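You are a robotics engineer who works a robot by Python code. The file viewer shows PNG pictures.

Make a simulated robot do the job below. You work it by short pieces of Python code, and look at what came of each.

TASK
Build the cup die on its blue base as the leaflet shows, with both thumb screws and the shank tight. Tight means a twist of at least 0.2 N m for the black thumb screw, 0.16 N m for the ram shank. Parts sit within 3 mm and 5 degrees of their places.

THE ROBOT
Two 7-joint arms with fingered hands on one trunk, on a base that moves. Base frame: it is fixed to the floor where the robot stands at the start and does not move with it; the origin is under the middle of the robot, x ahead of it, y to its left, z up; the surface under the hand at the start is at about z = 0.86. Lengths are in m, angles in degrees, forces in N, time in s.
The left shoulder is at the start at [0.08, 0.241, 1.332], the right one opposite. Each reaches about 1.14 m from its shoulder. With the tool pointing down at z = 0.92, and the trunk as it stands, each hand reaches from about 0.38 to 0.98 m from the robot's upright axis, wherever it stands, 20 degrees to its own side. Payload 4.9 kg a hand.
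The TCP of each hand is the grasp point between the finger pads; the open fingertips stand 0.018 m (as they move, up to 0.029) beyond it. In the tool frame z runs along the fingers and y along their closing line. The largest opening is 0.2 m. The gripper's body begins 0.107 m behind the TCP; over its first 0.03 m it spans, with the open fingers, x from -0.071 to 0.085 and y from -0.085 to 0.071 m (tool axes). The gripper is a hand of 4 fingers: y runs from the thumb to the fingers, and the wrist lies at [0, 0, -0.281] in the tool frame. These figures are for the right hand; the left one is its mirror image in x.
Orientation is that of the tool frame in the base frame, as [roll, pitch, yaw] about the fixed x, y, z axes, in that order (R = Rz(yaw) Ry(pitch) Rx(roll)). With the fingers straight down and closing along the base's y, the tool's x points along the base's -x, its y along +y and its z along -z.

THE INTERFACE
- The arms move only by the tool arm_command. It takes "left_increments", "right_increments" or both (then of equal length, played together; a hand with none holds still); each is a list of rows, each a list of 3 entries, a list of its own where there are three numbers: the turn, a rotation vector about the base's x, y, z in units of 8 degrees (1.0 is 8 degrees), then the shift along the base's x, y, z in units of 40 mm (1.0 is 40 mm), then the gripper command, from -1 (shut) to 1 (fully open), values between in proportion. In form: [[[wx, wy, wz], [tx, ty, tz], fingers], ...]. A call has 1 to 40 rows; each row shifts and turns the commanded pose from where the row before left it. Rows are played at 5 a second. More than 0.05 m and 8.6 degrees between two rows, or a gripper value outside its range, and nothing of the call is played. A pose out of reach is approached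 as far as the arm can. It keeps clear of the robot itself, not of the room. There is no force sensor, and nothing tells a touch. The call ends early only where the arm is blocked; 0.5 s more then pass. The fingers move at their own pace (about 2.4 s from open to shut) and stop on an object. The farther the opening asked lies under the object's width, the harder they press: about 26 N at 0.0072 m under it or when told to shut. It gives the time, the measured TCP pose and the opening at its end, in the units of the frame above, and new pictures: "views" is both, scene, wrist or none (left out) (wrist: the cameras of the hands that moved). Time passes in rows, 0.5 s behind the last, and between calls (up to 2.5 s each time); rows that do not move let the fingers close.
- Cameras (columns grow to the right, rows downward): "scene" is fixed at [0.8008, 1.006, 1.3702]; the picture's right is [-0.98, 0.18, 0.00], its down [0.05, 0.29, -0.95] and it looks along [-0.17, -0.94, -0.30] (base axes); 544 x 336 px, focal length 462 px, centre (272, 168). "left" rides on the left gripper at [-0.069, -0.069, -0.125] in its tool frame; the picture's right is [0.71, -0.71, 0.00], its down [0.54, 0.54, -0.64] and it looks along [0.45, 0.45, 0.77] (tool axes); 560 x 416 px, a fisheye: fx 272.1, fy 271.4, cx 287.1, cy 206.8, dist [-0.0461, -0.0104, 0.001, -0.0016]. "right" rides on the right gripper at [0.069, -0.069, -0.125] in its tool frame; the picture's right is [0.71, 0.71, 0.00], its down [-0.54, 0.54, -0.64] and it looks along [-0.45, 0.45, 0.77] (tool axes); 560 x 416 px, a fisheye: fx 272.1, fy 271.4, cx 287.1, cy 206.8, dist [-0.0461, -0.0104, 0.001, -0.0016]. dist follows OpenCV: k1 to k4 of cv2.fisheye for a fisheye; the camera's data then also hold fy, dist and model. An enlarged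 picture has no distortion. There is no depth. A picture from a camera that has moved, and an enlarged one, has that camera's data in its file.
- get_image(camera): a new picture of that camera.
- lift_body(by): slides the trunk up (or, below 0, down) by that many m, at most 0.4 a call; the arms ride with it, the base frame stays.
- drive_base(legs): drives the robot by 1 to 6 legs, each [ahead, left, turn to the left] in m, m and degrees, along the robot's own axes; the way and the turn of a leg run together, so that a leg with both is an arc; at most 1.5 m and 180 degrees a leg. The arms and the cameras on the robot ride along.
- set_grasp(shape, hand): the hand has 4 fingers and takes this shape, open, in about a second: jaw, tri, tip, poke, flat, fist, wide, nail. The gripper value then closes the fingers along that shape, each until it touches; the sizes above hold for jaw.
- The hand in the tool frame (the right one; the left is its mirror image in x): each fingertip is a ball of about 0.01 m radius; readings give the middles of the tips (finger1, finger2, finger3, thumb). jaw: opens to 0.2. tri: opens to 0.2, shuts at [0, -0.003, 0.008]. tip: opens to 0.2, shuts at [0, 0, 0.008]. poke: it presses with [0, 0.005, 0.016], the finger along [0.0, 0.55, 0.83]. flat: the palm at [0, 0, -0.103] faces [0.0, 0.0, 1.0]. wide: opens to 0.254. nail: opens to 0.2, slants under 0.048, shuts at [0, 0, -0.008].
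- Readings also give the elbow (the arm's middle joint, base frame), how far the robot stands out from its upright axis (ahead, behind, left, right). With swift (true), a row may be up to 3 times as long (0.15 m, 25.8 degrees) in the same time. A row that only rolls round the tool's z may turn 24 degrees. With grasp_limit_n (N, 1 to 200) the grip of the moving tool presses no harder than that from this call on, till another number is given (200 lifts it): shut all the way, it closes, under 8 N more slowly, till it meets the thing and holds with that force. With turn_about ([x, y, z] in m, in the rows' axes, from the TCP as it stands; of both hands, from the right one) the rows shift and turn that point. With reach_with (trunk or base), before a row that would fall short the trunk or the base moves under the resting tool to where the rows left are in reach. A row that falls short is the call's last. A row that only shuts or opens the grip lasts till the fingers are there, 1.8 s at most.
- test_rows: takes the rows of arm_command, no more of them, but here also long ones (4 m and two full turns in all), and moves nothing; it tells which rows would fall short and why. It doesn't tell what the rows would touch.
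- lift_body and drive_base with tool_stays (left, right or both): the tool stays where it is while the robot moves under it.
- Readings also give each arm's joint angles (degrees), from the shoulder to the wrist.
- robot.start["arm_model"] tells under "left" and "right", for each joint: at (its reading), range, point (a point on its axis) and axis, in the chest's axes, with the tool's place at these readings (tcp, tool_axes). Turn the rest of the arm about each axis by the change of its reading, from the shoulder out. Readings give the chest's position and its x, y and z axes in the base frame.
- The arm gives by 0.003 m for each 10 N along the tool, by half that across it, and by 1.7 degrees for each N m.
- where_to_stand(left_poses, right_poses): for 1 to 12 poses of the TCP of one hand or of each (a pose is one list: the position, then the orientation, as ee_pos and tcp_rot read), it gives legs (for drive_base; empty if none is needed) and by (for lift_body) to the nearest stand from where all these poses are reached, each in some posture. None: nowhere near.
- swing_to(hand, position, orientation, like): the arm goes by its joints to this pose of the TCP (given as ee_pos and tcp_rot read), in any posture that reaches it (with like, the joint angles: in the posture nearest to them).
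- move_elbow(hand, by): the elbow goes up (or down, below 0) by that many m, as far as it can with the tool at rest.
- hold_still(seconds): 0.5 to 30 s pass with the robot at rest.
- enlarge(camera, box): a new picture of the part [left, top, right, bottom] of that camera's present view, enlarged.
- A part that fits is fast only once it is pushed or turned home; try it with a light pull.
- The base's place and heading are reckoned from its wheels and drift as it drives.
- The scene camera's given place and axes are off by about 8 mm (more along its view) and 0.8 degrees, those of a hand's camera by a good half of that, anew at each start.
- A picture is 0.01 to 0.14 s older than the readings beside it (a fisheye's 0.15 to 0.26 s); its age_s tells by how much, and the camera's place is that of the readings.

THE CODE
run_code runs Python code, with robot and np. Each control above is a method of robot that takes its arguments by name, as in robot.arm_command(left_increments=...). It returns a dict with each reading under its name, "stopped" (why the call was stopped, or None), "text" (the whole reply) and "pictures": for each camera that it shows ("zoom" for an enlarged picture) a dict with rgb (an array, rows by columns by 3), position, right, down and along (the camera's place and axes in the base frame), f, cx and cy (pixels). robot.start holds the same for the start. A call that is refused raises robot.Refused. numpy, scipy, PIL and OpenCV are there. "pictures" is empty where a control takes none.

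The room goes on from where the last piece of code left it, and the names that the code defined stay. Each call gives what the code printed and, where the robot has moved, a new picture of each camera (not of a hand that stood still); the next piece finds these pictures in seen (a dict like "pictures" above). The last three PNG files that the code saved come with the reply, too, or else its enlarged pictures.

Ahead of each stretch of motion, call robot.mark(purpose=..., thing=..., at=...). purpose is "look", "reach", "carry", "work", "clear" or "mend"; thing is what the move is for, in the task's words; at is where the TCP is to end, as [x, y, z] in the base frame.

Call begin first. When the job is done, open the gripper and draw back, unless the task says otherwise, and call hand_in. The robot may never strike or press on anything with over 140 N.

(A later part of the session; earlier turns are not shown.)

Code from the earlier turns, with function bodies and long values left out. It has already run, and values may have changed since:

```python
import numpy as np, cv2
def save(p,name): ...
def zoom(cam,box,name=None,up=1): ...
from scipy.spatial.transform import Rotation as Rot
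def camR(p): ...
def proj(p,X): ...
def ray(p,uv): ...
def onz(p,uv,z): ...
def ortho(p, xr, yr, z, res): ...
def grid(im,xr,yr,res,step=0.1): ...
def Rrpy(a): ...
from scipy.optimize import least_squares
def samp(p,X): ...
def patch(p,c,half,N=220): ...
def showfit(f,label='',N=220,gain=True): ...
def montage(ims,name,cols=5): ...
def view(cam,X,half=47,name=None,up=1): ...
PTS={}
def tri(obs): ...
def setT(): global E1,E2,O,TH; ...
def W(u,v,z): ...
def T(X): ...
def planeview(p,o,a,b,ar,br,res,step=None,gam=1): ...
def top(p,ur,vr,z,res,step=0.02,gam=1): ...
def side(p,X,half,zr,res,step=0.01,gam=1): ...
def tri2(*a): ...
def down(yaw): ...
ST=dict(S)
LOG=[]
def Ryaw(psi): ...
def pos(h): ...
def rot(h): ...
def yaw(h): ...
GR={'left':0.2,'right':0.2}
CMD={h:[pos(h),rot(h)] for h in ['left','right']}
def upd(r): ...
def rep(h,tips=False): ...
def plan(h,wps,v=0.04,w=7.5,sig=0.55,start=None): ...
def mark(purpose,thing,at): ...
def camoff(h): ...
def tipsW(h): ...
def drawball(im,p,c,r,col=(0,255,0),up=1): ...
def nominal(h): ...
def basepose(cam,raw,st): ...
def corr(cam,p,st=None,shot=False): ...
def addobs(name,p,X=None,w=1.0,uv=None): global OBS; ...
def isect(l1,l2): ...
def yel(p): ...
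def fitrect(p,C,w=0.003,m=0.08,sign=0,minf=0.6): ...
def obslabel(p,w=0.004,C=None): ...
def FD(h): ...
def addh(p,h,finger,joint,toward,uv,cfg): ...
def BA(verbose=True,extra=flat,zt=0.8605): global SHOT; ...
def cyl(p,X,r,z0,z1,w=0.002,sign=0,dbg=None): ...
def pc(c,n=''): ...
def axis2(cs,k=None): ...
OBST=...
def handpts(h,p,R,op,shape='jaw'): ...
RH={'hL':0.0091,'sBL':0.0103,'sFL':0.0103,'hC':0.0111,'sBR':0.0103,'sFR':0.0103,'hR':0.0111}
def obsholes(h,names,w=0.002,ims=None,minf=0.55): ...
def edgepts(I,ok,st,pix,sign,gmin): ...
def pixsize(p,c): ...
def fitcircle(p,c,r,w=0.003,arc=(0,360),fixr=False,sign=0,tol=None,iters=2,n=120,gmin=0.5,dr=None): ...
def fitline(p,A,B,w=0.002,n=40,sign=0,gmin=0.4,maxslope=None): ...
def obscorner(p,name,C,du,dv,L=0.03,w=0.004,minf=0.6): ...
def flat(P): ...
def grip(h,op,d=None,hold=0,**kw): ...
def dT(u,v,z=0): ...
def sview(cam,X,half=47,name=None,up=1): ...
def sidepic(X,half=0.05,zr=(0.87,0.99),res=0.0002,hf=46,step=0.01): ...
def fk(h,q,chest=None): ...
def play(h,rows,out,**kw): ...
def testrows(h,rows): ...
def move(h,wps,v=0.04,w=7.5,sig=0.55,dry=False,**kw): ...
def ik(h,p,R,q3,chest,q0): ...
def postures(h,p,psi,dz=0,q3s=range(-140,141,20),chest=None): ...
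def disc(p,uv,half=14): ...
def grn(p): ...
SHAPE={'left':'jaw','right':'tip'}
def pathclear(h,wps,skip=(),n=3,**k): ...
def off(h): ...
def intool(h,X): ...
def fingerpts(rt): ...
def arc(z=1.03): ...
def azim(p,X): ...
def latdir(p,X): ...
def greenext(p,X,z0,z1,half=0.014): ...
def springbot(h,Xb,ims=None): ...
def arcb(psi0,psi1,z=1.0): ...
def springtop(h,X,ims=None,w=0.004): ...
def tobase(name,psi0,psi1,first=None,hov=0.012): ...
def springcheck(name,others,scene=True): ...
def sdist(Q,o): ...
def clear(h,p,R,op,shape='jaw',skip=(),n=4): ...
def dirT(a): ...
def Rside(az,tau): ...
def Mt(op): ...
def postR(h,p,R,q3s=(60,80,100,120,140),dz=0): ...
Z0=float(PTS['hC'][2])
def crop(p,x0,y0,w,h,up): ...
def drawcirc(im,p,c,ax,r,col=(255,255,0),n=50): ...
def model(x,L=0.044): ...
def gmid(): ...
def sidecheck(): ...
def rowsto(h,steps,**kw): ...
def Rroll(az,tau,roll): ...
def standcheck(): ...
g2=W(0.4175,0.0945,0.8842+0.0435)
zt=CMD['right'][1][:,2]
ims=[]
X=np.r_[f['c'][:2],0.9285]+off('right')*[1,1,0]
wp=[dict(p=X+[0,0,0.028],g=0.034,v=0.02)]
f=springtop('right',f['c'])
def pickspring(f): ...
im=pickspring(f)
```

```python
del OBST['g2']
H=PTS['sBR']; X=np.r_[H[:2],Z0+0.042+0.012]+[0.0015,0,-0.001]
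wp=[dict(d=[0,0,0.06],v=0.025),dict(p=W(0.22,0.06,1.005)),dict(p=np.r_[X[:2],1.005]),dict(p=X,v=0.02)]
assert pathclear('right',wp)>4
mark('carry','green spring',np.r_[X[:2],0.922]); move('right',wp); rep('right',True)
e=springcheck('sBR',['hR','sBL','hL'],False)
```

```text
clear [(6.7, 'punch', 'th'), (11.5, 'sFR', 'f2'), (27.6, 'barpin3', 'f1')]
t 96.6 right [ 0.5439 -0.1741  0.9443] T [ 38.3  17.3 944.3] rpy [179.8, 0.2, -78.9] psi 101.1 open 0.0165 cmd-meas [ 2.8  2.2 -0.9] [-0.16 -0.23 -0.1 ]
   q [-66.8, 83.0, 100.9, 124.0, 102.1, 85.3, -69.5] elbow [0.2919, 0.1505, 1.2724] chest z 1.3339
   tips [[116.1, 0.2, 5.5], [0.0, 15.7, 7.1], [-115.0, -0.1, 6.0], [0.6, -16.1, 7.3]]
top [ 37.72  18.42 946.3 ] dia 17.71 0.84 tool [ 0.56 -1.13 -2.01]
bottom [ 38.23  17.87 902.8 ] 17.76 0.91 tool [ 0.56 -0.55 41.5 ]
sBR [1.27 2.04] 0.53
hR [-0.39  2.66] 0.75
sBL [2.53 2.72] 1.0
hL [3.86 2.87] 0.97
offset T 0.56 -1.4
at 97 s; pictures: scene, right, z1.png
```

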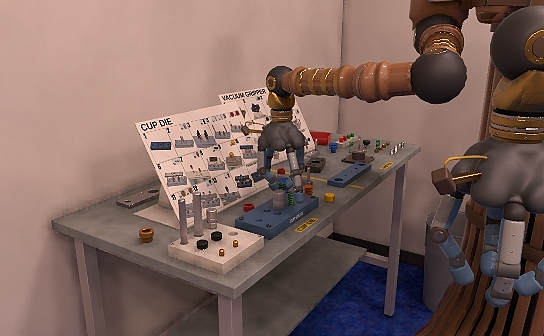

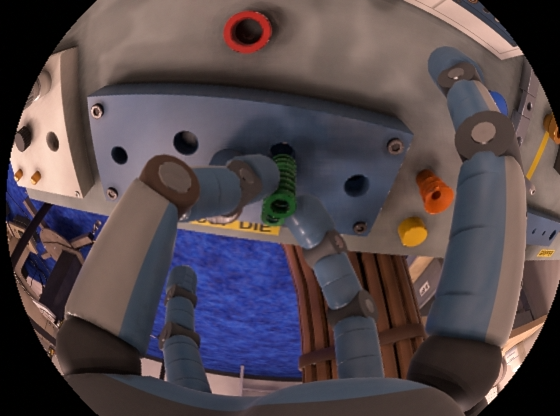

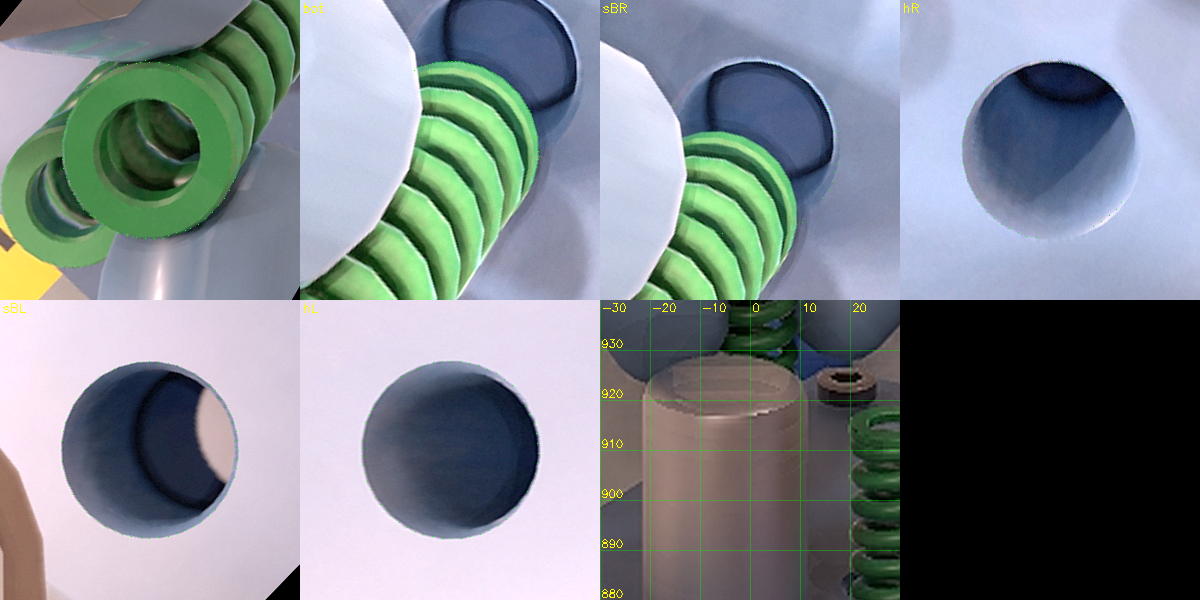

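```python
FIX={}
def locate(h,fits,verbose=True):
    # fits: list of (picture, seen point, known point); gives the true pose of the hand in my map
    p0,R0=pos(h),rot(h); C=[f[0]['position'] for f in fits]; D=[(f[1]-f[0]['position'])/np.linalg.norm(f[1]-f[0]['position']) for f in fits]
    def res(x):
        Q=Rot.from_rotvec(x[3:]); r=[]
        for c,d,f in zip(C,D,fits):
            c2=p0+x[:3]+Q.apply(c-p0); d2=Q.apply(d); v=f[2]-c2; r+=list((v-d2*(v@d2))/(f[3] if len(f)>3 else 0.00015))
        return np.r_[r,x[:3]/0.003,x[3:]/np.radians([0.15,0.15,0.3])]
    s=least_squares(res,np.zeros(6),x_scale=1e-3,loss='soft_l1',f_scale=2); x=s.x; FIX[(h,ST['time'])]=x
    if verbose: print('fix T',np.round([x[:3]@E1*1e3,x[:3]@E2*1e3,x[2]*1e3],2),np.degrees(x[3:]).round(2),'res',np.round(np.linalg.norm(s.fun[:-6].reshape(-1,3),axis=1),1))
    return x
def true(h,X):
    x=FIX.get((h,ST['time']),np.zeros(6)); return pos(h)+x[:3]+Rot.from_rotvec(x[3:]).apply(np.array(X)-pos(h))
def fixed(p):
    h=p['cam']; x=FIX.get((h,p['st']['time']))
    if x is None: return p
    q=dict(p); p0=np.array(p['st'][h+'_ee_pos']); Q=Rot.from_rotvec(x[3:]); q['position']=p0+x[:3]+Q.apply(p['position']-p0)
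    for k in ('right','down','along'): q[k]=Q.apply(p[k])
    return q
def holefits(h,names,ims=None,w=0.0045,minf=0.5):
    F=[]
    for k in names:
        if k=='lab':
            p=view(h,PTS['lab0']*.5+PTS['lab2']*.5,40); C=[PTS['lab%d'%i] for i in range(4)]; Q,fr=fitrect(yel(p),C,0.005,sign=1,m=0.15,minf=0.75)
            F+=[(p,q,c,0.00025) for q,c in zip(Q,C) if q is not None]; continue
        p=view(h,PTS[k],30); f=fitcircle(p,PTS[k],RH[k],w,dr=0.035*RH[k])
        if f is None: continue
        if ims is not None: ims.append(showfit(f,'%s %.2f'%(k,f['frac']),200))
        if f['frac']>minf: F.append((p,f['c'],PTS[k],0.00015 if f['frac']>0.7 else 0.0003))
    return F
def springcheck(name,others,scene=True):
    H=PTS[name]; ims=[]; h='right'
    ft=springtop(h,pos(h)+[0,0,0.0015]); Xb=np.r_[pos(h)[:2],pos(h)[2]-0.042]; fb=springbot(h,Xb); ims.append(showfit(fb,'bot',200))
    locate(h,holefits(h,[name]+others,ims)); e=true(h,fb['c'])-H; print('offset T',round(e@E1*1e3,2),round(e@E2*1e3,2),'height',round(e[2]*1e3,2))
    ps=view('scene',Xb,45)
    if scene:
        l,wd=greenext(ps,H,H[2]+e[2]-0.001,H[2]+e[2]+0.012); print('scene lat',round(l*1e3,2),'width',round(wd*1e3,1),'hand-cam says',round(e@latdir(ps,H)*1e3,2))
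    ims.append(side(ps,H,0.03,(0.88,0.94),0.0003,0.01,0.8)); montage(ims,'z1.png',6); return e
e=springcheck('sBR',['hR','sBL','hL'],False)
move('right',[dict(d=[-e[0],-e[1],-(e[2]-0.003)],v=0.008)]); rep('right')
e=springcheck('sBR',['hR','sBL','hL'],False)
```

```text
top [ 37.77  18.01 945.8 ] dia 17.79 0.83 tool [ 0.26 -0.86 -1.5 ]
bottom [ 38.33  17.56 902.3 ] 17.8 0.91 tool [ 0.36 -0.29 42.  ]
fix T [-1.25 -0.41  3.68] [-0.01 -0.    0.09] res [1.4 0.3 1.2 0.6]
offset T 1.23 0.46 height 15.64
t 97.7 right [ 0.5441 -0.1708  0.9317] T [ 35.8  15.2 931.7] rpy [179.9, 0.1, -78.9] psi 101.1 open 0.0165 cmd-meas [ 3.1  0.1 -1. ] [-0.08 -0.12 -0.1 ]
   q [-67.0, 82.2, 102.2, 123.3, 103.4, 84.4, -68.9] elbow [0.2899, 0.1491, 1.2661] chest z 1.3339
top [ 35.79  16.12 933.2 ] dia 17.74 0.85 tool [ 0.77 -0.55 -1.5 ]
bottom [ 36.37  15.94 889.7 ] 17.82 0.93 tool [ 1.04 -0.05 42.  ]
fix T [-0.75  0.73  0.88] [-0.02 -0.01  0.07] res [1.3 0.5 1.  0.7]
offset T -0.23 -0.01 height 0.24
at 98 s; pictures: scene, right, z1.png
```

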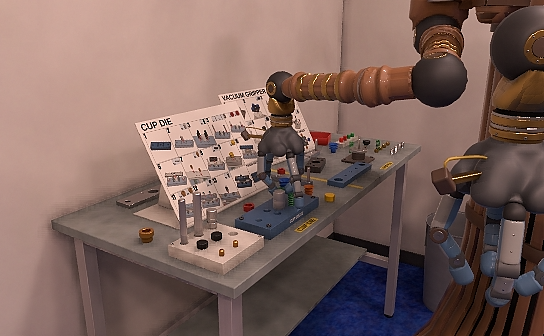

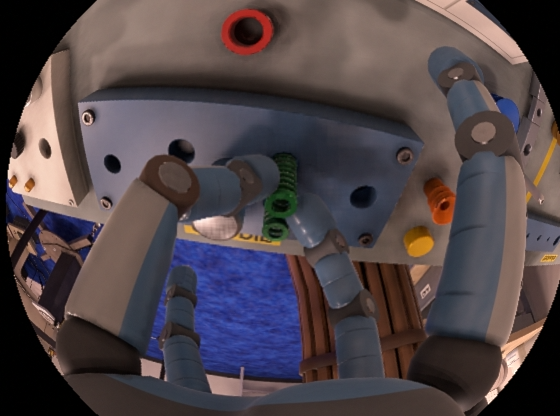

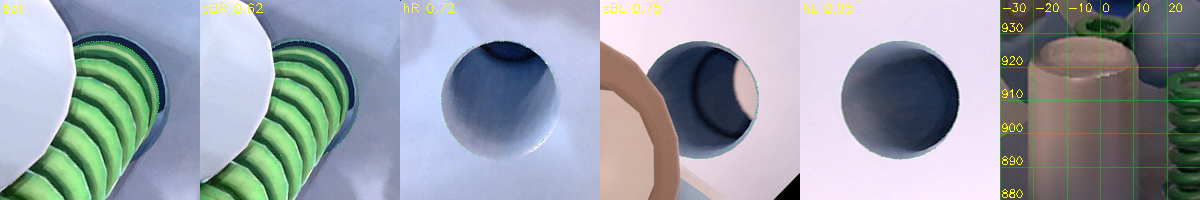

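```python
move('right',[dict(d=[0,0,-0.0115],v=0.005)]); rep('right',True)
ft=springtop('right',pos('right')+[0,0,0.0015]); locate('right',holefits('right',['hR','hL','sBL'])); print(T(true('right',ft['c']))*1e3)
save(view('right',pos('right')+[0,0,-0.02],45)['rgb'],'z1.png')
```

```text
t 98.7 right [ 0.545  -0.1701  0.9206] T [ 34.7  15.3 920.6] rpy [179.9, 0.1, -78.9] psi 101.1 open 0.0165 cmd-meas [ 2.2 -0.6 -1.4] [-0.08 -0.12 -0.1 ]
   q [-66.9, 81.6, 103.3, 122.7, 104.5, 83.9, -68.8] elbow [0.2885, 0.1491, 1.2573] chest z 1.3339
   tips [[116.1, 0.2, 5.5], [0.2, 16.0, 6.9], [-115.0, -0.1, 6.0], [0.6, -16.1, 7.3]]
top [ 34.58  16.06 922.1 ] dia 17.7 0.94 tool [ 0.54 -0.49 -1.5 ]
fix T [0.25 1.53 1.75] [ 0.01 -0.01  0.04] res [0.1 0. ]
[ 34.83136606  17.5950967  923.8512901 ]
at 99 s; pictures: scene, right, z1.png
```

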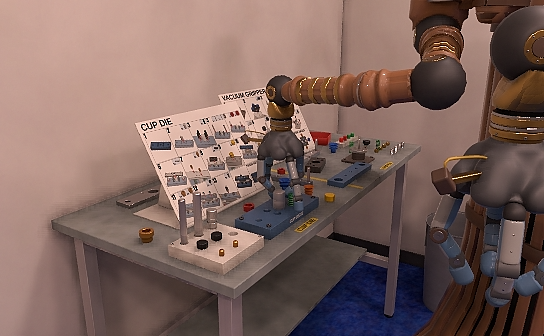

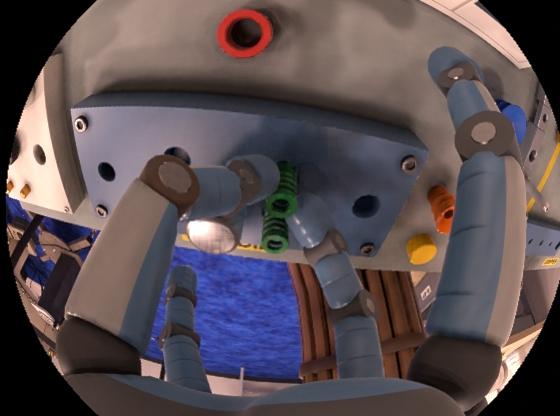

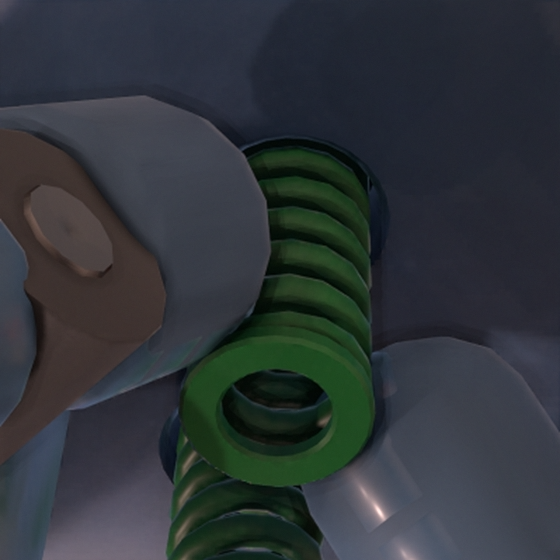

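```python
mark('clear','green spring',pos('right')+[0,0,0.07])
grip('right',0.030); rep('right',True); OBST['sBR']=('c',.036,.0165,.009,.9225)
ft=springtop('right',np.r_[H[:2],0.9226]-FIX[('right',LOG[-2]['time'])][:3])
g3=W(0.8156,0.0196,0.904); g4=W(0.7286,0.1012,0.904)
def fingerpts(rt):
    if rt>0.14: return np.concatenate([np.linspace(a,b,8) for a,b in [([.145,.012],[.115,-.006]),([.115,-.006],[.118,.025]),([.118,.025],[.096,.059]),([.096,.059],[.054,.107])]])
    a=[.01,.022,.0405,.11]; K=np.array([[rt,-.008],[np.interp(rt,a,[.034,.045,.0587,.107]),np.interp(rt,a,[.002,.005,.0103,.015])],[np.interp(rt,a,[.062,.068,.0747,.093]),np.interp(rt,a,[.042,.045,.0485,.055])],[.054,.107]])
    return np.concatenate([np.linspace(K[i],K[i+1],8) for i in range(3)])
for nm,X in (('g3',g3),('g4',g4)):
    print(nm,[(psi,clear('right',X,psi,0.034,'tip',[nm],1)[0][:2]) for psi in range(-100,90,15)])
print('sBL',[(psi,clear('right',np.r_[PTS['sBL'][:2],0.921],psi,0.030,'tip',n=1)[0][:2]) for psi in range(-10,90,10)])
OBST['sBL']=('c',-.036,.0165,.009,.9225)
print('sFL',[(psi,clear('right',np.r_[PTS['sFL'][:2],0.921],psi,0.030,'tip',n=1)[0][:2]) for psi in (-89,-79,-69)]); del OBST['sBL']
```

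```text
t 100.2 right [ 0.5449 -0.1701  0.9206] T [ 34.7  15.3 920.6] rpy [179.9, 0.1, -78.9] psi 101.1 open 0.0294 cmd-meas [ 2.3 -0.6 -1.4] [-0.08 -0.12 -0.1 ]
   q [-66.9, 81.6, 103.3, 122.8, 104.5, 83.8, -68.8] elbow [0.2885, 0.1491, 1.2573] chest z 1.3339
   tips [[140.5, -0.2, -7.7], [-0.4, 24.3, 7.5], [-143.8, 0.0, -12.2], [0.4, -25.2, 8.1]]
top [ 35.28  15.76 920.85] dia 17.9 0.92 tool [ 0.73  0.16 -0.25]
g3 [(-100, (3.7, 'knob')), (-85, (1.0, 'knob')), (-70, (6.5, 'knob')), (-55, (0.7, 'buttons')), (-40, (-0.3, 'buttons')), (-25, (5.5, 'buttons')), (-10, (6.2, 'g4')), (5, (-15.4, 'g4')), (20, (2.8, 'st3')), (35, (5.8, 'disc')), (50, (4.4, 'disc')), (65, (14.6, 'br1')), (80, (3.7, 'knob'))]
g4 [(-100, (-20.0, 'disc')), (-85, (-19.3, 'disc')), (-70, (-11.7, 'buttons')), (-55, (17.0, 'buttons')), (-40, (24.3, 'stand')), (-25, (10.2, 'bluecup2')), (-10, (5.3, 'barpin4')), (5, (-15.4, 'g3')), (20, (13.5, 'g3')), (35, (14.4, 'knob')), (50, (4.5, 'bluecup2')), (65, (-14.0, 'disc')), (80, (-20.0, 'disc'))]
sBL [(-10, (6.5, 'punch')), (0, (11.2, 'punch')), (10, (11.8, 'base')), (20, (7.5, 'shank')), (30, (4.2, 'shank')), (40, (11.8, 'base')), (50, (8.3, 'punch')), (60, (3.5, 'punch')), (70, (-1.4, 'punch')), (80, (-7.0, 'punch'))]
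sFL [(-89, (2.9, 'sBL')), (-79, (7.5, 'punch')), (-69, (2.7, 'punch'))]
at 100 s; pictures: scene, right, 440_zoom.png
```

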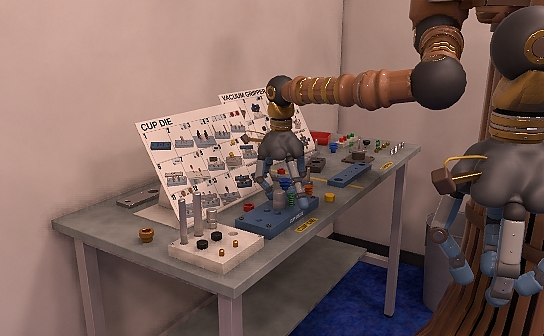

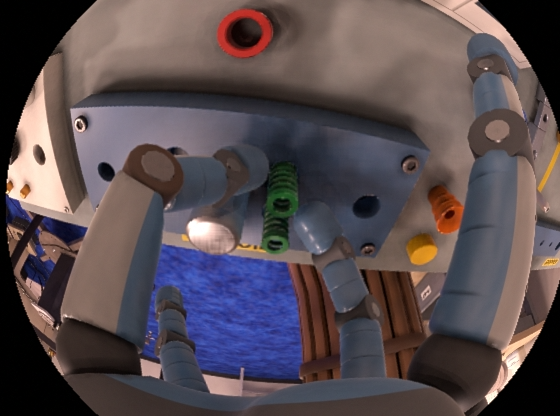

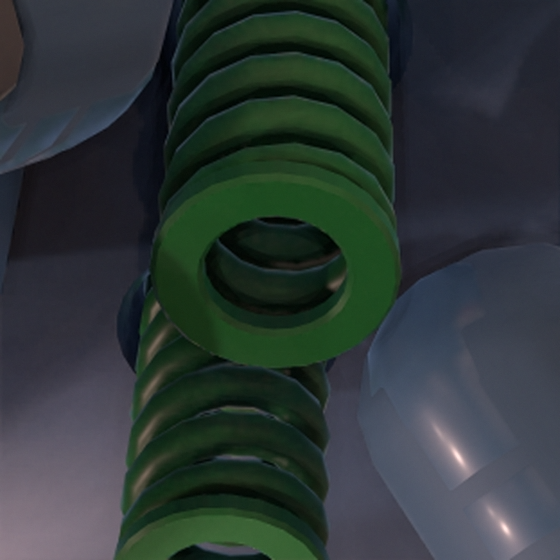

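```python
X=g3+[0.0015,0.0005,0.0]
wp=[dict(d=[0,0,0.06],v=0.03)]+arcb(101,65,1.005)+[dict(p=X+[0,0,0.09],psi=65,g=0.034),dict(p=X+[0,0,0.028],v=0.025)]
wp[3]['p']=W(0.63,0.06,1.005)
assert pathclear('right',wp,v=0.047)>4
mark('reach','green spring',X); move('right',wp,v=0.047); rep('right',True)
ims=[]; f=springtop('right',g3,ims=ims,w=0.005); montage(ims+[cv2.resize(view('scene',PTS['hC']+[0,0,0.02],45)['rgb'],None,fx=1.3,fy=1.3)],'z1.png')
```

```text
clear [(3.1, 'sBR', 'f2'), (6.3, 'sFR', 'f2'), (7.3, 'punch', 'th')]
Traceback (most recent call last):
  File "code78", line 5, in <module>
    assert pathclear('right',wp,v=0.047)>4
           ^^^^^^^^^^^^^^^^^^^^^^^^^^^^^^^
AssertionError
at 100 s; pictures: none, as the robot has not moved
```

```python
mark('reach','green spring',X); move('right',wp,v=0.047); rep('right',True)
ims=[]; f=springtop('right',g3,ims=ims,w=0.005); montage(ims+[cv2.resize(view('scene',PTS['hC']+[0,0,0.02],45)['rgb'],None,fx=1.3,fy=1.3)],'z1.png')
```

```text
t 105.3 right [ 0.0074 -0.7384  0.9341] T [817.   18.4 934.1] rpy [179.9, 0.2, -115.1] psi 64.9 open 0.032 cmd-meas [ 3.3  0.7 -2.1] [-0.22 -0.01  0.1 ]
   q [41.3, 76.0, 96.4, 117.5, 105.3, 91.0, -134.3] elbow [0.3785, -0.5551, 1.2185] chest z 1.3316
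   tips [[145.9, -0.6, -12.5], [-0.5, 26.4, 7.6], [-146.0, -0.5, -13.3], [0.0, -26.9, 8.4]]
top [815.21  21.08 904.  ] dia 17.11 1.0 tool [-0.7  -3.13 30.1 ]
at 105 s; pictures: scene, right, z1.png
```

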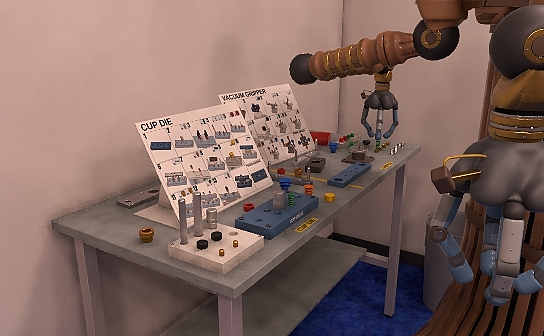

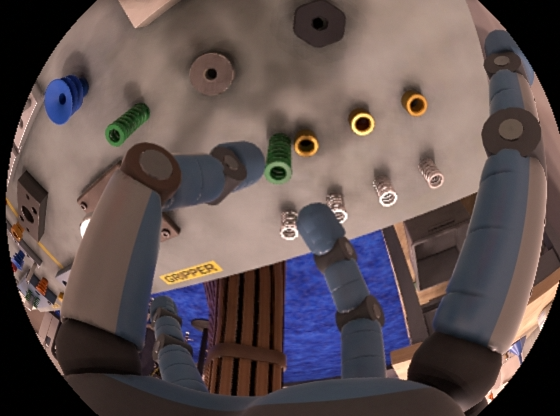

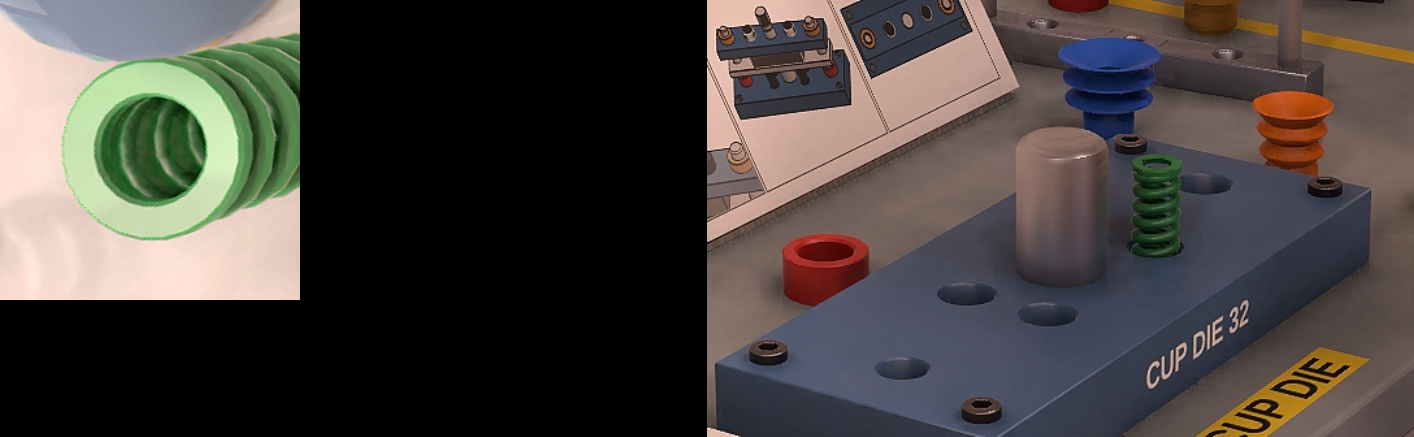

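```python
im=pickspring(f); montage([im,sidepic(f['c'],0.05,(0.85,0.95),0.00018)],'z1.png')
```

```text
t 107.0 right [ 0.0112 -0.7375  0.9038] T [813.7  20.5 903.8] rpy [179.9, 0.3, -115.0] psi 65.0 open 0.032 cmd-meas [ 1.7 -0.6 -1.4] [-0.31  0.04 -0.  ]
   q [40.8, 74.3, 99.1, 116.3, 107.9, 89.2, -133.5] elbow [0.3799, -0.5541, 1.2023] chest z 1.3315
top [814.24  19.69 904.  ] dia 17.11 1.0 tool [ 0.26  0.99 -0.2 ]
offset [-0.01  1.24  0.25]
t 108.1 right [ 0.0112 -0.7376  0.9036] T [813.8  20.6 903.6] rpy [179.9, 0.3, -115.0] psi 65.0 open 0.015 cmd-meas [ 1.7 -0.5 -1.2] [-0.31  0.04 -0.  ]
   q [40.8, 74.3, 99.1, 116.3, 107.9, 89.2, -133.5] elbow [0.3799, -0.5541, 1.2023] chest z 1.3315
   tips [[134.2, 0.6, -4.6], [0.7, 16.3, 7.1], [-133.3, -0.2, -3.8], [0.7, -16.4, 6.8]]
at 108 s; pictures: scene, right, z1.png
```

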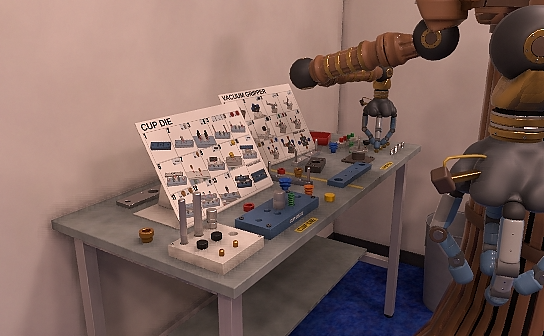

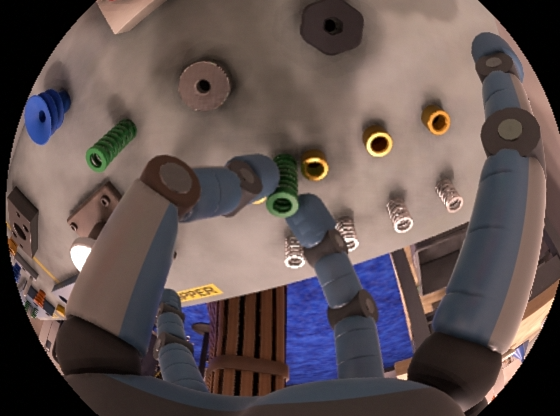

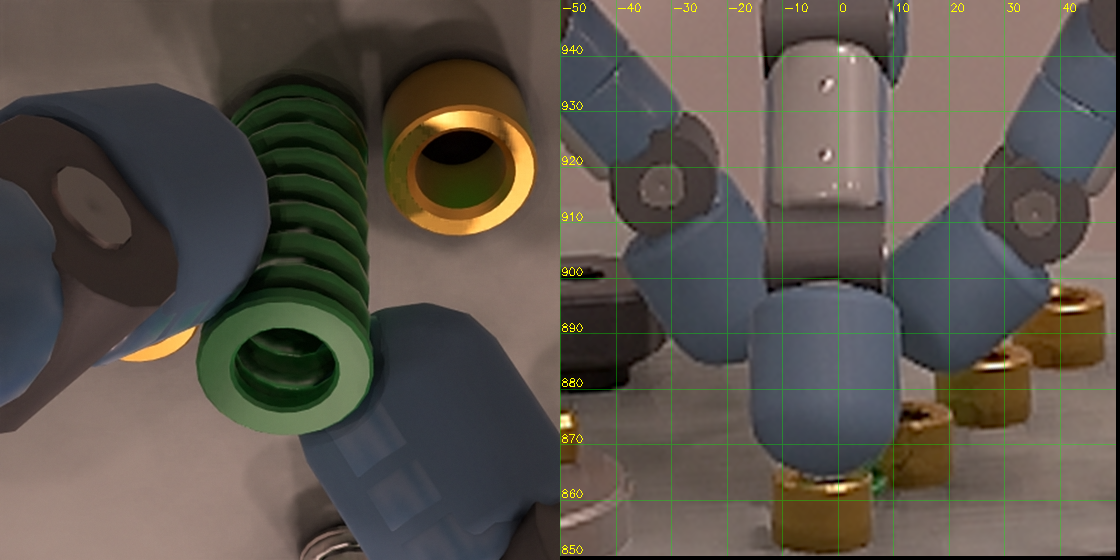

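```python
del OBST['g3']
def tobase(name,psi0,psi1,first=0.025,hov=0.010):
    H=PTS[name]; X=np.r_[H[:2],Z0+0.042+hov]+[0.002,0.0003,-0.002]
    a=[dict(p=W(0.63,first,1.03),psi=psi0+(psi1-psi0)*0.2),dict(p=W(0.42,0.085,1.03),psi=psi0+(psi1-psi0)*0.5),dict(p=W(0.2,0.055,1.03),psi=psi0+(psi1-psi0)*0.8)]
    wp=[dict(d=[0,0,0.10],v=0.03)]+a+[dict(p=np.r_[X[:2],1.02],psi=psi1),dict(p=X,v=0.02)]
    assert pathclear('right',wp,v=0.045)>4
    mark('carry','green spring',np.r_[X[:2],0.922]); move('right',wp,v=0.045); rep('right',True)
tobase('sBL',65,43,0.06); e=springcheck('sBL',['hL','hR','sFL','lab'])
```

```text
clear [(10.8, 'punch', 'f2'), (22.5, 'sBR', 'f1'), (22.7, 'br1', 'f2')]
t 115.0 right [ 0.5943 -0.121   0.9429] T [-34.9  17.1 942.9] rpy [179.9, -0.1, -136.7] psi 43.3 open 0.0139 cmd-meas [ 2.4  1.7 -2.5] [-0.   -0.14 -0.3 ]
   q [-67.9, 81.2, 98.1, 114.6, 101.6, 86.4, -1.0] elbow [0.2833, 0.1532, 1.2585] chest z 1.333
   tips [[114.5, 0.0, 6.9], [-0.4, 16.0, 9.0], [-116.3, 0.8, 5.6], [0.7, -16.4, 6.8]]
top [-33.85  17.27 944.4 ] dia 17.04 1.0 tool [ 1.04 -0.19 -1.5 ]
bottom [-33.63  17.51 900.9 ] 17.8 0.93 tool [ 1.16 -0.52 42.  ]
fix T [-0.49  0.27 -0.11] [-0.    0.01 -0.09] res [0.2 0.1 0.4]
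offset T 2.05 1.32 height 10.48
scene lat 0.08 width 16.4 hand-cam says 0.02
at 115 s; pictures: scene, right, z1.png
```

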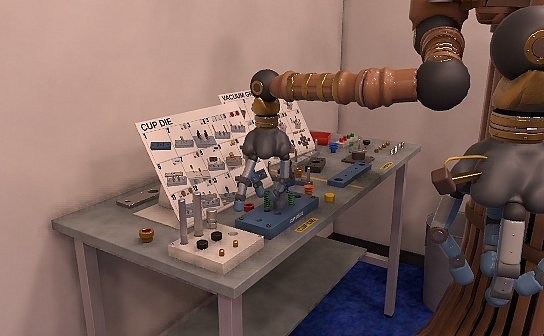

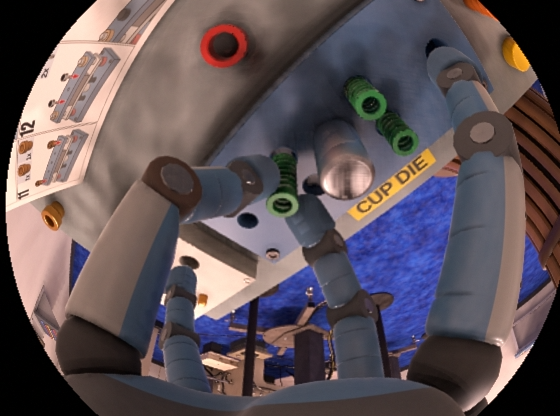

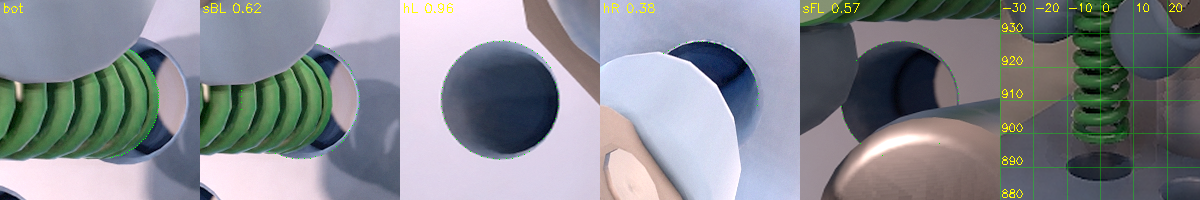

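```python
def putspring(name,e,others):
    move('right',[dict(d=[-0.65*e[0],-0.65*e[1],-(e[2]-0.003)],v=0.008)]); rep('right')
    e=springcheck(name,others)
    if np.hypot(e[0],e[1])>0.0011:
        move('right',[dict(d=[-0.9*e[0],-0.9*e[1],0],n=1)],sig=0.2); e=springcheck(name,others)
    assert np.hypot(e[0],e[1])<0.0012
    move('right',[dict(d=[-0.4*e[0],-0.4*e[1],-(e[2]+0.0115)],v=0.005)]); rep('right',True)
    ft=springtop('right',pos('right')+[0,0,0.0015]); locate('right',holefits('right',others)); print(T(true('right',ft['c']))*1e3)
    montage([view('right',pos('right')+[0,0,-0.02],45)['rgb'],sidepic(PTS[name],0.04,(0.875,0.945),0.000125)],'z2.png')
putspring('sBL',e,['hL','sFL','lab'])
```

```text
t 115.9 right [ 0.5942 -0.1199  0.935 ] T [-35.6  16.3 935. ] rpy [179.9, -0.1, -136.7] psi 43.3 open 0.0139 cmd-meas [ 2.8  2.2 -2.1] [-0.   -0.14 -0.3 ]
   q [-68.0, 80.8, 98.7, 114.3, 102.2, 86.0, -0.8] elbow [0.2826, 0.1501, 1.2544] chest z 1.333
top [-34.42  16.53 936.5 ] dia 17.02 1.0 tool [ 1.19 -0.29 -1.5 ]
bottom [-34.21  16.81 893.  ] 17.82 0.95 tool [ 1.31 -0.66 42.  ]
fix T [-0.8  -0.14  0.74] [ 0. -0. -0.] res [0.]
offset T 1.16 0.22 height 3.44
scene lat 0.72 width 16.7 hand-cam says 0.45
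top [-37.23  15.68 937.6 ] dia 17.02 1.0 tool [ 1.23 -0.22 -1.5 ]
bottom [-37.03  15.89 894.1 ] 17.83 0.93 tool [ 1.33 -0.53 42.  ]
fix T [2.03 0.31 0.61] [-0.01  0.   -0.24] res [0.7 0.3]
offset T 1.17 -0.25 height 4.4
scene lat -0.1 width 16.4 hand-cam says 0.85
t 117.9 right [ 0.5964 -0.1176  0.9205] T [-38.8  16.3 920.5] rpy [179.9, -0.1, -136.7] psi 43.3 open 0.014 cmd-meas [ 1.6  1.  -3.5] [-0.   -0.14 -0.3 ]
   q [-67.9, 80.0, 99.9, 113.4, 103.4, 85.0, -0.2] elbow [0.2842, 0.1494, 1.2479] chest z 1.333
   tips [[114.5, 0.0, 6.9], [-0.4, 16.0, 9.0], [-116.3, 0.8, 5.6], [0.7, -16.4, 6.8]]
top [-38.2   16.35 922.  ] dia 17.1 0.78 tool [ 0.59 -0.07 -1.5 ]
fix T [-0.42  0.    0.38] [ 0. -0. -0.] res [0.]
[-38.62038773  16.34801824 922.38035517]
at 118 s; pictures: scene, right, z1.png, z2.png
```

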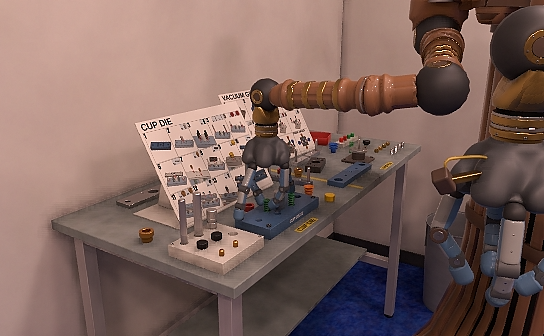

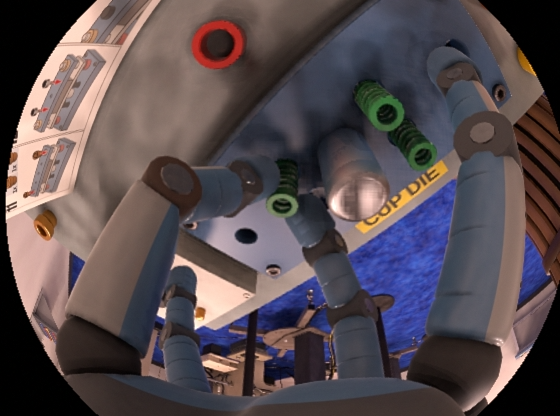

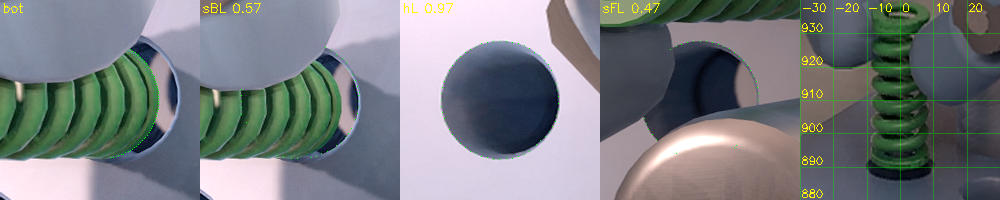

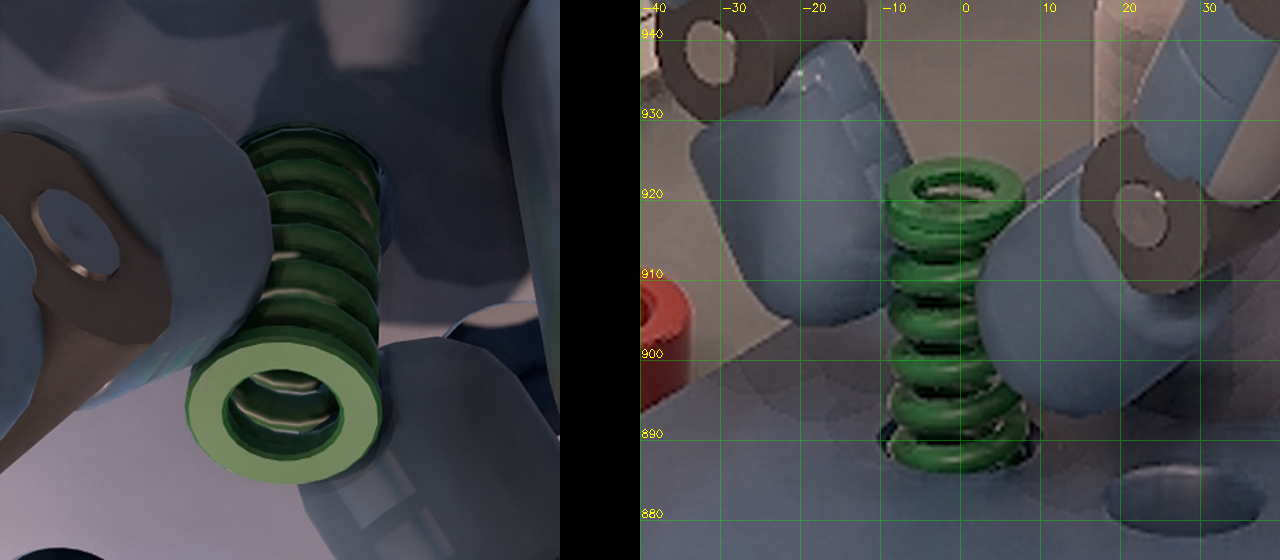

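```python
mark('clear','green spring',pos('right')+[0,0,0.07])
grip('right',0.030); OBST['sBL']=('c',-.036,.0165,.009,.9225)
X=g4+[0.0015,0.0005,0.0]
wp=[dict(d=[0,0,0.075],v=0.03)]+arcb(43,-42,1.005)+[dict(p=X+[0,0,0.095],psi=-42,g=0.034),dict(p=X+[0,0,0.028],v=0.025)]
wp[3]['p']=W(0.62,0.095,1.005)
assert pathclear('right',wp,v=0.047)>2
mark('reach','green spring',X); move('right',wp,v=0.047); rep('right',True)
ims=[]; f=springtop('right',g4,ims=ims,w=0.005); montage(ims+[cv2.resize(view('scene',PTS['hC']+[0,0,0.02],45)['rgb'],None,fx=1.3,fy=1.3)],'z1.png')
```

```text
clear [(5.9, 'sBL', 'th'), (15.5, 'g4', 'th'), (15.8, 'punch', 'f2')]
t 125.2 right [ 0.1274 -0.7312  0.935 ] T [728.9 100.3 935. ] rpy [179.8, 0.2, 138.3] psi -41.7 open 0.0351 cmd-meas [ 2.4  0.1 -3. ] [-0.02  0.28 -0.3 ]
   q [27.0, 77.4, 97.8, 119.4, 105.0, 89.8, -15.5] elbow [0.4503, -0.4769, 1.2288] chest z 1.3333
   tips [[145.8, 0.0, -13.1], [0.3, 27.0, 8.3], [-145.9, -0.4, -13.2], [0.1, -26.7, 8.0]]
top [728.49  99.96 904.  ] dia 17.76 0.77 tool [ 0.43  0.34 31.  ]
at 125 s; pictures: scene, right, z1.png
```

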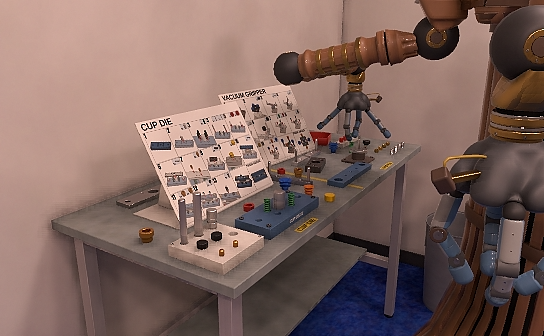

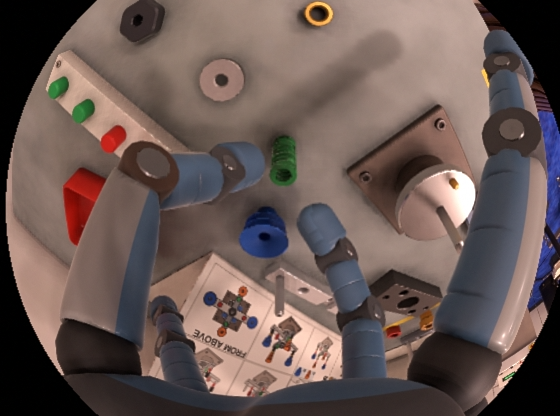

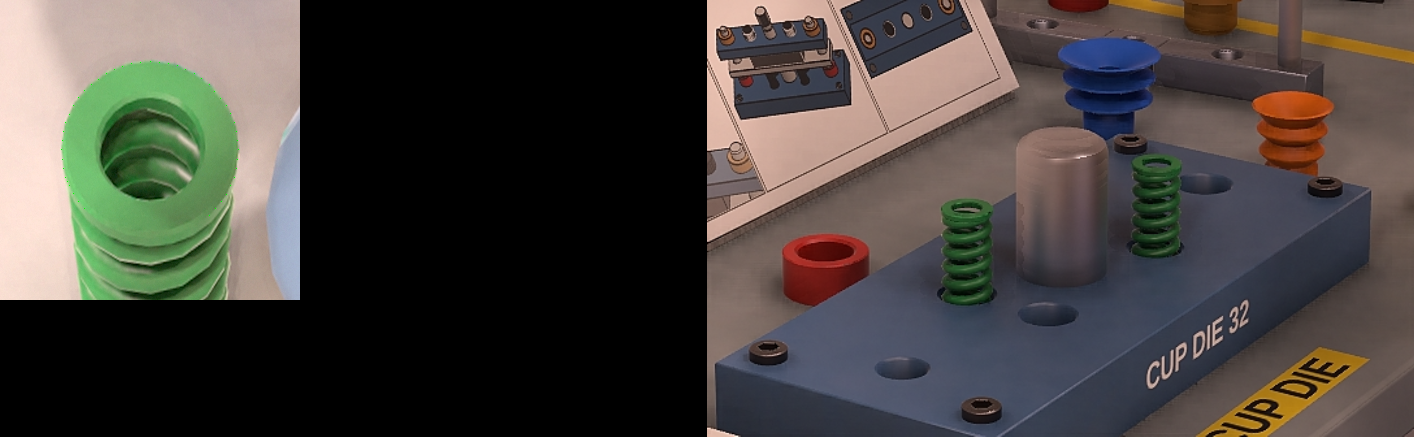

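```python
im=pickspring(f); tp=np.array(ST['right_fingertips'])
assert abs(tp[1,0]-tp[3,0])<0.0025 and ST['right_opening']>0.012
del OBST['g4']
tobase('sFL',-42,-79,0.095); e=springcheck('sFL',['hL','hR','lab'])
```

```text
t 126.3 right [ 0.1278 -0.732   0.9049] T [729.2 101.1 904.9] rpy [179.7, 0.1, 138.3] psi -41.7 open 0.0351 cmd-meas [ 2.   1.3 -3.4] [-0.16  0.27 -0.3 ]
   q [26.9, 75.7, 100.7, 117.9, 107.7, 87.9, -14.8] elbow [0.4446, -0.4733, 1.2178] chest z 1.3333
top [731.44 100.54 904.  ] dia 17.28 0.77 tool [ 0.67 -2.19  0.89]
offset [ 0.9  -2.38  0.51]
shift [-0.00225518 -0.00117828  0.        ]
t 127.8 right [ 0.1242 -0.7315  0.9039] T [731.4  98.2 903.9] rpy [179.7, 0.2, 138.3] psi -41.7 open 0.0149 cmd-meas [ 3.4 -0.4 -2.4] [-0.09  0.35 -0.3 ]
   q [27.3, 75.6, 100.7, 117.9, 107.8, 87.9, -15.1] elbow [0.4446, -0.4741, 1.216] chest z 1.3333
   tips [[129.7, 0.0, -2.0], [0.1, 15.7, 8.5], [-126.9, -0.2, 2.5], [0.8, -15.9, 7.4]]
clear [(6.5, 'punch', 'th'), (9.4, 'sBL', 'f2'), (27.4, 'bluecup2', 'f3')]
t 134.2 right [ 0.5705 -0.0979  0.943 ] T [-35.2 -16.  943. ] rpy [-180.0, 0.3, 101.0] psi -79.0 open 0.013 cmd-meas [ 2.3  1.5 -2.6] [ 0.29  0.06 -0.  ]
   q [-72.2, 82.8, 99.6, 117.5, 101.0, 84.7, 122.6] elbow [0.255, 0.1656, 1.2733] chest z 1.3316
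   tips [[122.8, -0.2, 3.0], [0.1, 15.7, 8.5], [-126.9, -0.2, 2.5], [0.7, -15.3, 7.4]]
top [-32.03 -12.59 944.5 ] dia 17.75 0.85 tool [-4.64 -0.58 -1.48]
bottom [-33.26 -13.82 901.  ] 17.97 0.76 tool [-2.7  -0.29 42.01]
fix T [-0.37 -0.01  0.63] [ 0.04 -0.05  0.02] res [1.  0.4 0.3]
offset T 2.56 2.8 height 11.33
scene lat -1.23 width 16.4 hand-cam says -1.03
at 134 s; pictures: scene, right, z1.png
```

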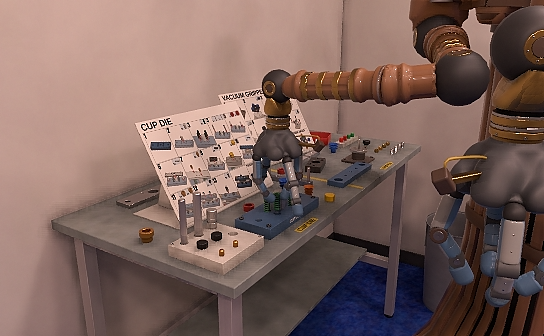

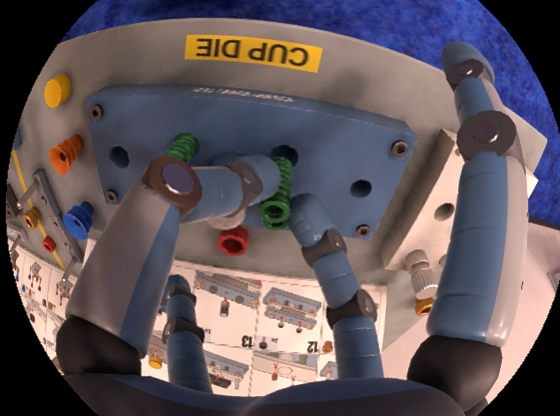

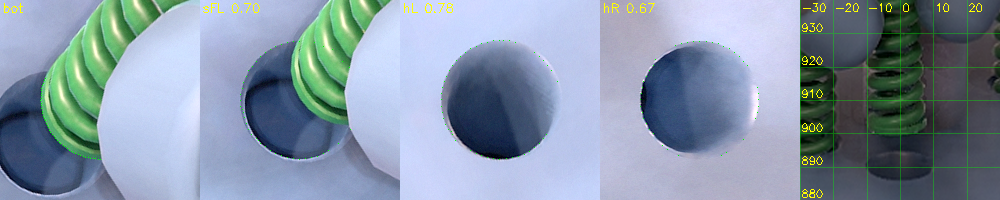

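```python
e=springcheck('sFL',['hL','hR'])
assert np.hypot(e[0],e[1])<0.006
move('right',[dict(d=[-0.85*e[0],-0.85*e[1],-(e[2]-0.003)],v=0.01)],sig=0.3,grasp_limit_n=6); rep('right',True)
e=springcheck('sFL',['hL','hR'])
if np.hypot(e[0],e[1])<0.0025:
    move('right',[dict(d=[-0.9*e[0],-0.9*e[1],-0.001],n=1),dict(d=[0,0,-(e[2]+0.0100)],v=0.006)],sig=0.2); rep('right',True)
    ft=springtop('right',pos('right')+[0,0,0.0015],w=0.007); locate('right',holefits('right',['hL','hR','lab'])); print(T(true('right',ft['c']))*1e3)
montage([view('right',pos('right')+[0,0,-0.02],45)['rgb'],sidepic(PTS['sFL'],0.04,(0.875,0.945),0.000125)],'z2.png')
```

```text
top [-32.03 -12.6  944.5 ] dia 17.75 0.85 tool [-4.64 -0.58 -1.48]
bottom [-33.26 -13.83 901.  ] 17.96 0.76 tool [-2.69 -0.29 42.01]
fix T [-0.19 -0.18  0.73] [ 0.07 -0.09  0.06] res [1.1 0.8 0.7]
offset T 2.7 2.64 height 11.43
scene lat -1.23 width 16.4 hand-cam says -0.82
t 135.1 right [ 0.5694 -0.0951  0.9356] T [-36.5 -18.8 935.6] rpy [-180.0, 0.3, 101.0] psi -79.0 open 0.0129 cmd-meas [ 3.4  1.9 -3.6] [ 0.29  0.06 -0.  ]
   q [-72.5, 81.5, 100.0, 116.9, 102.2, 84.8, 123.3] elbow [0.2496, 0.1686, 1.2613] chest z 1.3337
   tips [[130.7, 0.0, -1.1], [0.1, 15.7, 8.5], [-134.2, -0.1, -3.9], [0.7, -15.9, 7.4]]
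top [-32.92 -15.82 937.1 ] dia 17.66 0.75 tool [-4.46 -1.18 -1.48]
bottom [-34.75 -16.78 893.6 ] 17.96 0.77 tool [-2.38 -0.24 42.01]
fix T [-0.6   0.77  0.38] [ 0.02 -0.03  0.06] res [0.7 0.3 0.3]
offset T 0.85 0.62 height 3.68
scene lat -0.6 width 16.5 hand-cam says -0.08
t 136.2 right [ 0.5732 -0.0919  0.9203] T [-41.4 -18.2 920.3] rpy [-180.0, 0.2, 101.0] psi -79.0 open 0.0132 cmd-meas [-0.3 -0.4 -3. ] [ 0.2   0.04 -0.  ]
   q [-72.6, 80.8, 101.3, 116.2, 103.4, 83.9, 123.7] elbow [0.2489, 0.1656, 1.2569] chest z 1.3337
   tips [[130.8, 0.3, -1.5], [0.7, 14.8, 7.6], [-131.9, 0.4, -1.7], [0.0, -16.5, 7.1]]
top [-37.85 -15.11 921.8 ] dia 17.64 0.9 tool [-4.59 -1.08 -1.48]
fix T [0.98 2.3  1.23] [-0.   -0.   -0.03] res [0.]
[-36.86797551 -12.80960525 923.03330603]
at 136 s; pictures: scene, right, z1.png, z2.png
```

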